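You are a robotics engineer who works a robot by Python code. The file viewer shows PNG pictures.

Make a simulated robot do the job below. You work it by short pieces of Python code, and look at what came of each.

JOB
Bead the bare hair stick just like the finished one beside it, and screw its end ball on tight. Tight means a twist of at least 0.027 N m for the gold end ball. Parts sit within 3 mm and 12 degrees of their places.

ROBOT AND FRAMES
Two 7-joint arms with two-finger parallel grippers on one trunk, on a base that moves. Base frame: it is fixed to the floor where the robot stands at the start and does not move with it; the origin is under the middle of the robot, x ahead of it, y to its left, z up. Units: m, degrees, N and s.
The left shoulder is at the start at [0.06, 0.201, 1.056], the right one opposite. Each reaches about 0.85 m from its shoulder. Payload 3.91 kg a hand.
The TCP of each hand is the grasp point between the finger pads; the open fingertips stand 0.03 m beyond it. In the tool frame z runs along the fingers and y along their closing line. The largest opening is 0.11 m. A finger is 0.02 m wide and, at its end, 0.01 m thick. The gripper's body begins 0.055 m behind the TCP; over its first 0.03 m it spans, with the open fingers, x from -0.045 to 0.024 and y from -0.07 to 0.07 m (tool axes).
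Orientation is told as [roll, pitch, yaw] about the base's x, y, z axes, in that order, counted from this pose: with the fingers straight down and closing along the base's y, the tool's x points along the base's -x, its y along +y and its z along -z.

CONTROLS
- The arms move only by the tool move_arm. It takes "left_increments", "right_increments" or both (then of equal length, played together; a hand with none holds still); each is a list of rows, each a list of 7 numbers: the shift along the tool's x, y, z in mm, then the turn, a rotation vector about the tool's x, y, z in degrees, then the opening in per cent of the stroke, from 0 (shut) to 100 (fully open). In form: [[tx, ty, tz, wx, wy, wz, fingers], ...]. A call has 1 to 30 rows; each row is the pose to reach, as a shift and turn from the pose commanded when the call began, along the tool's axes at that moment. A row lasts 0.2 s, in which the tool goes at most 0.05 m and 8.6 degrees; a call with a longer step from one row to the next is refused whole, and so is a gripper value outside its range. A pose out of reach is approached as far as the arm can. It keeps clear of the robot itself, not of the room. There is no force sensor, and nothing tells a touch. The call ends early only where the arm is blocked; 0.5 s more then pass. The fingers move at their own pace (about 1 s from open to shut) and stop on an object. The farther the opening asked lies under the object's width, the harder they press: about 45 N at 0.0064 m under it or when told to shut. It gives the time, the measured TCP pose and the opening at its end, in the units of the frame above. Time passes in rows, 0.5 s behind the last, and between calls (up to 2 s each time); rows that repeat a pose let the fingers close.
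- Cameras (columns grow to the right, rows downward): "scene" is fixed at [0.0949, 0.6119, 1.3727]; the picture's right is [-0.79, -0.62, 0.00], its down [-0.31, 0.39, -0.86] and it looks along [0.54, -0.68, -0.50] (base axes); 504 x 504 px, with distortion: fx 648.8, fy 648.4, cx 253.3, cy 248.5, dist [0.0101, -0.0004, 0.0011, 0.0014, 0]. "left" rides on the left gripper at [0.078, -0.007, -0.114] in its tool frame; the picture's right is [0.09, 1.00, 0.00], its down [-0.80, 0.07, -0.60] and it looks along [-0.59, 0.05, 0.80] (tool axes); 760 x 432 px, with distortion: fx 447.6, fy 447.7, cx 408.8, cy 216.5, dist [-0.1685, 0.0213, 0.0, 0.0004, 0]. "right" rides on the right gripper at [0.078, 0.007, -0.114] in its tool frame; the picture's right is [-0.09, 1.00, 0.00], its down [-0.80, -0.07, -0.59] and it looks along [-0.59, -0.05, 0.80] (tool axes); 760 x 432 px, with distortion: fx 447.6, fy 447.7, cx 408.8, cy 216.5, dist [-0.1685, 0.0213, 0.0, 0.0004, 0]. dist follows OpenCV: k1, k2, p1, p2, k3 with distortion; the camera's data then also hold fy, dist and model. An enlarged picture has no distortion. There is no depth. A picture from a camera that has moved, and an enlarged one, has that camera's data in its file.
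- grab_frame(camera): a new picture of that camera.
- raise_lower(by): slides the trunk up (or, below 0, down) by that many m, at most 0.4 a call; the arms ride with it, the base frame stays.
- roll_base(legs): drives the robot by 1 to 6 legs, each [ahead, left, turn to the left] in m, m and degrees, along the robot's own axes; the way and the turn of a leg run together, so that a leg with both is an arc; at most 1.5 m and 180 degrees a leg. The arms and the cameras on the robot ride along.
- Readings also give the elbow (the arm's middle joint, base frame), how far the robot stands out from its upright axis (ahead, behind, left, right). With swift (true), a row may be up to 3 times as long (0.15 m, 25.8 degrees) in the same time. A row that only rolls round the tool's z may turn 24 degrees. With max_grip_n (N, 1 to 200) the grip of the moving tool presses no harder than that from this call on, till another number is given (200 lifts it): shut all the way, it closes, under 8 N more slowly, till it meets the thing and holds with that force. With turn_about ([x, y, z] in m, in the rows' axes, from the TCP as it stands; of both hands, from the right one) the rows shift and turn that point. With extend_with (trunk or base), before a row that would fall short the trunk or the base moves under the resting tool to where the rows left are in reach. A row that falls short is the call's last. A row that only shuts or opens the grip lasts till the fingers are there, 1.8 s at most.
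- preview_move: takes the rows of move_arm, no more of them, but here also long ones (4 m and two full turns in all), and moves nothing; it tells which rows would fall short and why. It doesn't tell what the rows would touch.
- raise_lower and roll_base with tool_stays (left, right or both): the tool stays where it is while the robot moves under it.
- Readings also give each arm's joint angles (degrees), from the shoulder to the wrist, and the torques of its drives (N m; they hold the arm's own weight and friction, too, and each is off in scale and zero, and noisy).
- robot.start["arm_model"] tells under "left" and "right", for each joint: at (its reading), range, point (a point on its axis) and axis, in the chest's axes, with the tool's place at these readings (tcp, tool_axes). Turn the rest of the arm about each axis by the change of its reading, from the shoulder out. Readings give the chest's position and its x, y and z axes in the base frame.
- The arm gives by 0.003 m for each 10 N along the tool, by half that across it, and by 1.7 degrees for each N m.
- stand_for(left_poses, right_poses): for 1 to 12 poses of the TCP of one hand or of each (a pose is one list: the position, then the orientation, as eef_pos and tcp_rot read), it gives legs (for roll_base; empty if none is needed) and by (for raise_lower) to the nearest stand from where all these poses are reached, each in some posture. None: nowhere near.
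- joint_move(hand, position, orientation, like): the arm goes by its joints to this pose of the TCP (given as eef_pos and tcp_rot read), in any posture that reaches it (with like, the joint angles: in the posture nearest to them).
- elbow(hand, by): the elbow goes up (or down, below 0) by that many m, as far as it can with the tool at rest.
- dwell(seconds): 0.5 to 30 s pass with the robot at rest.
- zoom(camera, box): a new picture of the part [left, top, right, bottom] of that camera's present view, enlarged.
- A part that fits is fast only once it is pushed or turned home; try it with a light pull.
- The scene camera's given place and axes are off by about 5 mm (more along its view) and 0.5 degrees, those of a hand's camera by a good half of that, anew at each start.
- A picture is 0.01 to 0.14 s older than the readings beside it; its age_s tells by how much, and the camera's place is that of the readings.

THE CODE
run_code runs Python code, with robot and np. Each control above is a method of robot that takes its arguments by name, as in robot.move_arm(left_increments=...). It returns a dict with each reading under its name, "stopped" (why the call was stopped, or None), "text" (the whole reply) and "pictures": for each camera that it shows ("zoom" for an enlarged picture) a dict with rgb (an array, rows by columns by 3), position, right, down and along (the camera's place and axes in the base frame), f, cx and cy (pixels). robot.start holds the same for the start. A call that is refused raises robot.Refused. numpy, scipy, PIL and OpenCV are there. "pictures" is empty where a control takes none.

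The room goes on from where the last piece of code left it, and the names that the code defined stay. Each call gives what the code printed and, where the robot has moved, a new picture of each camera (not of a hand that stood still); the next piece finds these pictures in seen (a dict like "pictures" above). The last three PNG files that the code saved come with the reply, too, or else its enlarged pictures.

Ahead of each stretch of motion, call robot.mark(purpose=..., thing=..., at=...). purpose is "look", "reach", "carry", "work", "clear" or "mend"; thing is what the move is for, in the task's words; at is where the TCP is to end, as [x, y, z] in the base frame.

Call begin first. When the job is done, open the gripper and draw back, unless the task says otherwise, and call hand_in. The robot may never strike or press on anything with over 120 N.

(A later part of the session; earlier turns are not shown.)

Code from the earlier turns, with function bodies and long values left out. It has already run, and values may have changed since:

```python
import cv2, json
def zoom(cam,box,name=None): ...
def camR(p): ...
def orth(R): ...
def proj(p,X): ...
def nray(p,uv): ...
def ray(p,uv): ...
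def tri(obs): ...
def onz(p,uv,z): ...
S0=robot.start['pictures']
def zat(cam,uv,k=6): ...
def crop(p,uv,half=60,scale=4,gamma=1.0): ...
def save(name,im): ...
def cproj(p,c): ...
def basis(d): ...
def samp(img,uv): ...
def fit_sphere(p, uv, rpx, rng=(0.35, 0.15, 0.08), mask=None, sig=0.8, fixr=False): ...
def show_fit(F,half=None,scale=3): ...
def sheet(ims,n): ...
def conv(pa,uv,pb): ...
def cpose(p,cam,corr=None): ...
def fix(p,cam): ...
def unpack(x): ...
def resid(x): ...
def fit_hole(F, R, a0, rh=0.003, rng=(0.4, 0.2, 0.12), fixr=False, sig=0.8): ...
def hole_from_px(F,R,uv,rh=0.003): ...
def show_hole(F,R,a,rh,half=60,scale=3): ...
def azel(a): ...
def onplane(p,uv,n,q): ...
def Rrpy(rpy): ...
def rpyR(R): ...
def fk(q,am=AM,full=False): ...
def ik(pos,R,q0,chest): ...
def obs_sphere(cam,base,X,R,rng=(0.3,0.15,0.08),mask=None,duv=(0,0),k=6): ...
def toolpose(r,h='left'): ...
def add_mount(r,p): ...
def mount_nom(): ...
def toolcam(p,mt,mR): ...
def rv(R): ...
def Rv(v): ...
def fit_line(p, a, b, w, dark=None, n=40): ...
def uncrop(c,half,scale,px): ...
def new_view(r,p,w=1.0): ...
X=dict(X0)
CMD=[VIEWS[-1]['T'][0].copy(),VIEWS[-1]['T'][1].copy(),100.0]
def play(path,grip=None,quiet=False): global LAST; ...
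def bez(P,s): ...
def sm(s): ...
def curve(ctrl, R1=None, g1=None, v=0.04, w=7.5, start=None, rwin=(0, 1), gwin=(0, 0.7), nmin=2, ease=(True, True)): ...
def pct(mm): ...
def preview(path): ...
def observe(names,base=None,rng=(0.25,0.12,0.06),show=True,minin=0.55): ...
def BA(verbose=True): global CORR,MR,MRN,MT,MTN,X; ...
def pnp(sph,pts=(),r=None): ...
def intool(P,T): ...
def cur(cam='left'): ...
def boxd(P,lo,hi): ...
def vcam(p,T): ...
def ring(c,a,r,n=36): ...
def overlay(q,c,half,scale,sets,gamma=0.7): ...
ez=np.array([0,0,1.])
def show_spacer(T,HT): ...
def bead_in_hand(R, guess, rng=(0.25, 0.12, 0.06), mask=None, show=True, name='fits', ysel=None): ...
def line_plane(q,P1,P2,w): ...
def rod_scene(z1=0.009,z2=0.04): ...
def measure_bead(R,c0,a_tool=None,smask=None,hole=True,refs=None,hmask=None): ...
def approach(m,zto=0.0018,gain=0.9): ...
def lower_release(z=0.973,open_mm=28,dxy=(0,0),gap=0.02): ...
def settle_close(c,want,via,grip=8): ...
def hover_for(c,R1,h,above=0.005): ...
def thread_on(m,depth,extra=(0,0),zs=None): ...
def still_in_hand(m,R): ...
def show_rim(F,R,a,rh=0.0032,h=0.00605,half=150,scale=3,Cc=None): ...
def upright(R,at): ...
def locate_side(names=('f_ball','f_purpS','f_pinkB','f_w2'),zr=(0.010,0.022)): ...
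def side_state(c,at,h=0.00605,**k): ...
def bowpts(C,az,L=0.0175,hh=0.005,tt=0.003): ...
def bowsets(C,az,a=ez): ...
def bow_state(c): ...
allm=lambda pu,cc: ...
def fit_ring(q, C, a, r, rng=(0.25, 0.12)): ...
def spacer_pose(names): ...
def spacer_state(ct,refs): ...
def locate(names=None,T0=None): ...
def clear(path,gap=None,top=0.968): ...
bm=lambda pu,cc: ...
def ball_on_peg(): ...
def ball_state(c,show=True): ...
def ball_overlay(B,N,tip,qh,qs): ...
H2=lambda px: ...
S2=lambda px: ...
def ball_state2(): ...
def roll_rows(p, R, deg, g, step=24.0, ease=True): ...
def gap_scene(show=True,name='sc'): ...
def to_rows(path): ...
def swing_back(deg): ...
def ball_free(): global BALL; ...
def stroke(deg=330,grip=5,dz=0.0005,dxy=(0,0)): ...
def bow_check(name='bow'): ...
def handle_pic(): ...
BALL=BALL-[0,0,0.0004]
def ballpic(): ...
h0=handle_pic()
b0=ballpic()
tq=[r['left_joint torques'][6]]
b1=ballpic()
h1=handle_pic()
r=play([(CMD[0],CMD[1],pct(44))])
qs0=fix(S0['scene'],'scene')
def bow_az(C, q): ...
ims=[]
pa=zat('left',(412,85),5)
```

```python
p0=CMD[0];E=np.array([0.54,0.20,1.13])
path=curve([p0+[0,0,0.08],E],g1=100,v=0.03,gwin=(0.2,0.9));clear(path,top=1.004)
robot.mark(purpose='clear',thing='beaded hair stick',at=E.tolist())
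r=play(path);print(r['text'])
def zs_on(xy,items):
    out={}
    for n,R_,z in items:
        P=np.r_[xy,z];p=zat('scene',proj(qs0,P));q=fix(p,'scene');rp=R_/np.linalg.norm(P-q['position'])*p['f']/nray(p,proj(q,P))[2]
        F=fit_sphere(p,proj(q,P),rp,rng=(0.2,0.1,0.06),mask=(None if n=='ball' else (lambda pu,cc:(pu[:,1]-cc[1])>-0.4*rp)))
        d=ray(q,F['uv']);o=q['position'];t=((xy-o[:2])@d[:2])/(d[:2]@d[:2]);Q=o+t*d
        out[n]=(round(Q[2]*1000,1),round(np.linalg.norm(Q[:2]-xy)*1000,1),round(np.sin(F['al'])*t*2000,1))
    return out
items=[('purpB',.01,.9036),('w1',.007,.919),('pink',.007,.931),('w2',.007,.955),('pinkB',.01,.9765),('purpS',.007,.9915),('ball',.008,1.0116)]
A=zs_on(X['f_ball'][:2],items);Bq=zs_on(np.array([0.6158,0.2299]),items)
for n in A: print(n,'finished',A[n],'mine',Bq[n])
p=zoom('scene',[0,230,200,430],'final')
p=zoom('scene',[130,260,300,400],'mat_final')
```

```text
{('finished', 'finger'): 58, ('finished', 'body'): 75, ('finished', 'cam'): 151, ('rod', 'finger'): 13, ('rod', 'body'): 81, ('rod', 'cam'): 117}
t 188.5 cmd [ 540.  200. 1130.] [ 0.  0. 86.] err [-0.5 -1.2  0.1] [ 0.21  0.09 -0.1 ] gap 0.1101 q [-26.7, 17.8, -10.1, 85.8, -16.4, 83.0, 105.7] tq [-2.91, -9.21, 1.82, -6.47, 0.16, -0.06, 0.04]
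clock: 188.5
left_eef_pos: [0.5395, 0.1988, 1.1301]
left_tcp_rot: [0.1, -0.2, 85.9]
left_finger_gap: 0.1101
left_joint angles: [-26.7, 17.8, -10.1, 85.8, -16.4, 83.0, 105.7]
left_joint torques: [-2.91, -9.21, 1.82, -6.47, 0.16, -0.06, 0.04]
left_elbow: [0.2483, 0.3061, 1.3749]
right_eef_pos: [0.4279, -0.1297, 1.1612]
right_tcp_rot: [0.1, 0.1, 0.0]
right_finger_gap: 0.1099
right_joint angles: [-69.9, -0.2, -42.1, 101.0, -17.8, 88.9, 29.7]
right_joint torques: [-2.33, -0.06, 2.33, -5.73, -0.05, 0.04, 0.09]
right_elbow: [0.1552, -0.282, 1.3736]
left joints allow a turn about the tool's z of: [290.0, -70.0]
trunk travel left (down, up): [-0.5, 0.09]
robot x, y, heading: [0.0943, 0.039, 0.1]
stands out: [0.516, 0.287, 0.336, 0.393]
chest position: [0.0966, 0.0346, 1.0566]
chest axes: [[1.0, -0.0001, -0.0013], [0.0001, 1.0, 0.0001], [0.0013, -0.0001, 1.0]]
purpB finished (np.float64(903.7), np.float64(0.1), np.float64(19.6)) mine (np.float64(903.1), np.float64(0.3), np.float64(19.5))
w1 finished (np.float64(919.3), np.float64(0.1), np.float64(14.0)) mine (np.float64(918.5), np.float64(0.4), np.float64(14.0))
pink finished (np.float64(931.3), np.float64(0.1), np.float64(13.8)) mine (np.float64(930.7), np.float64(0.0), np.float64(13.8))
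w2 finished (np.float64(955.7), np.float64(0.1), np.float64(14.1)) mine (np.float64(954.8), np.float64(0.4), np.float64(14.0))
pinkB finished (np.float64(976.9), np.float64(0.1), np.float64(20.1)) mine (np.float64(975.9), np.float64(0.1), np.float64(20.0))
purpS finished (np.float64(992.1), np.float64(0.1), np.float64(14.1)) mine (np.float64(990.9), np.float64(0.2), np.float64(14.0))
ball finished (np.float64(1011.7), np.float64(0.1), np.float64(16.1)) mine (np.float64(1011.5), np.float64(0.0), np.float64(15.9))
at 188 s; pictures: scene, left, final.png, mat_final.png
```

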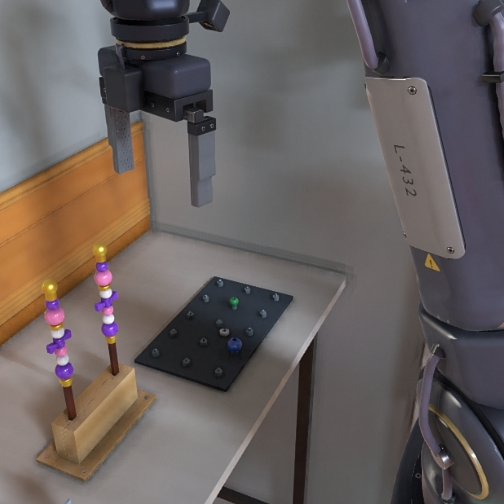

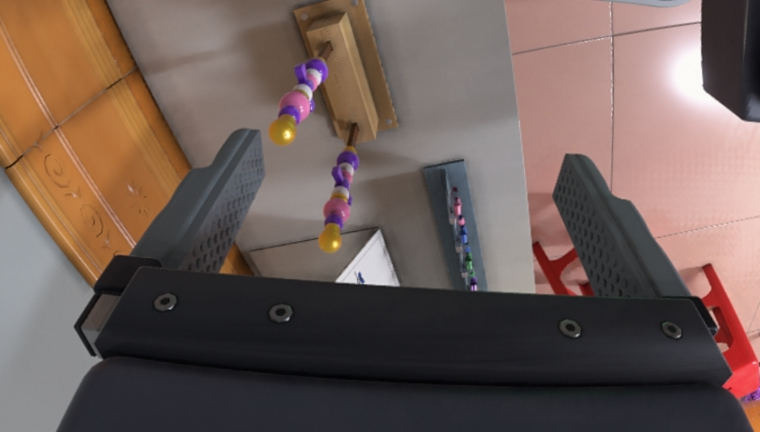

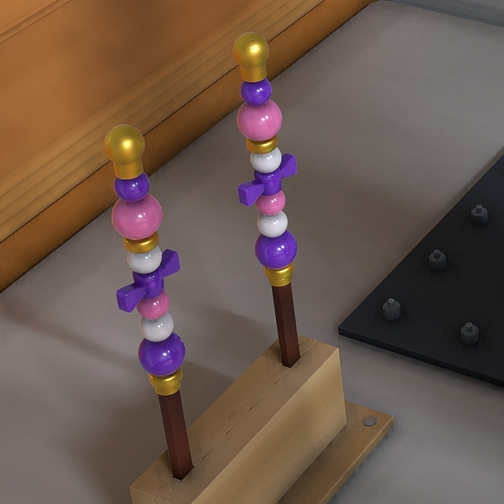

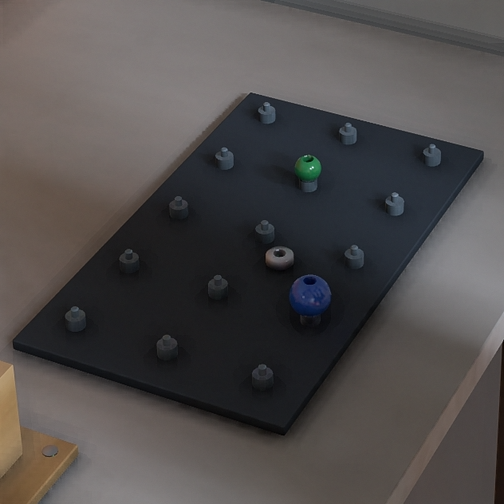

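Request:
hand_in()

```text
Handed in.
```

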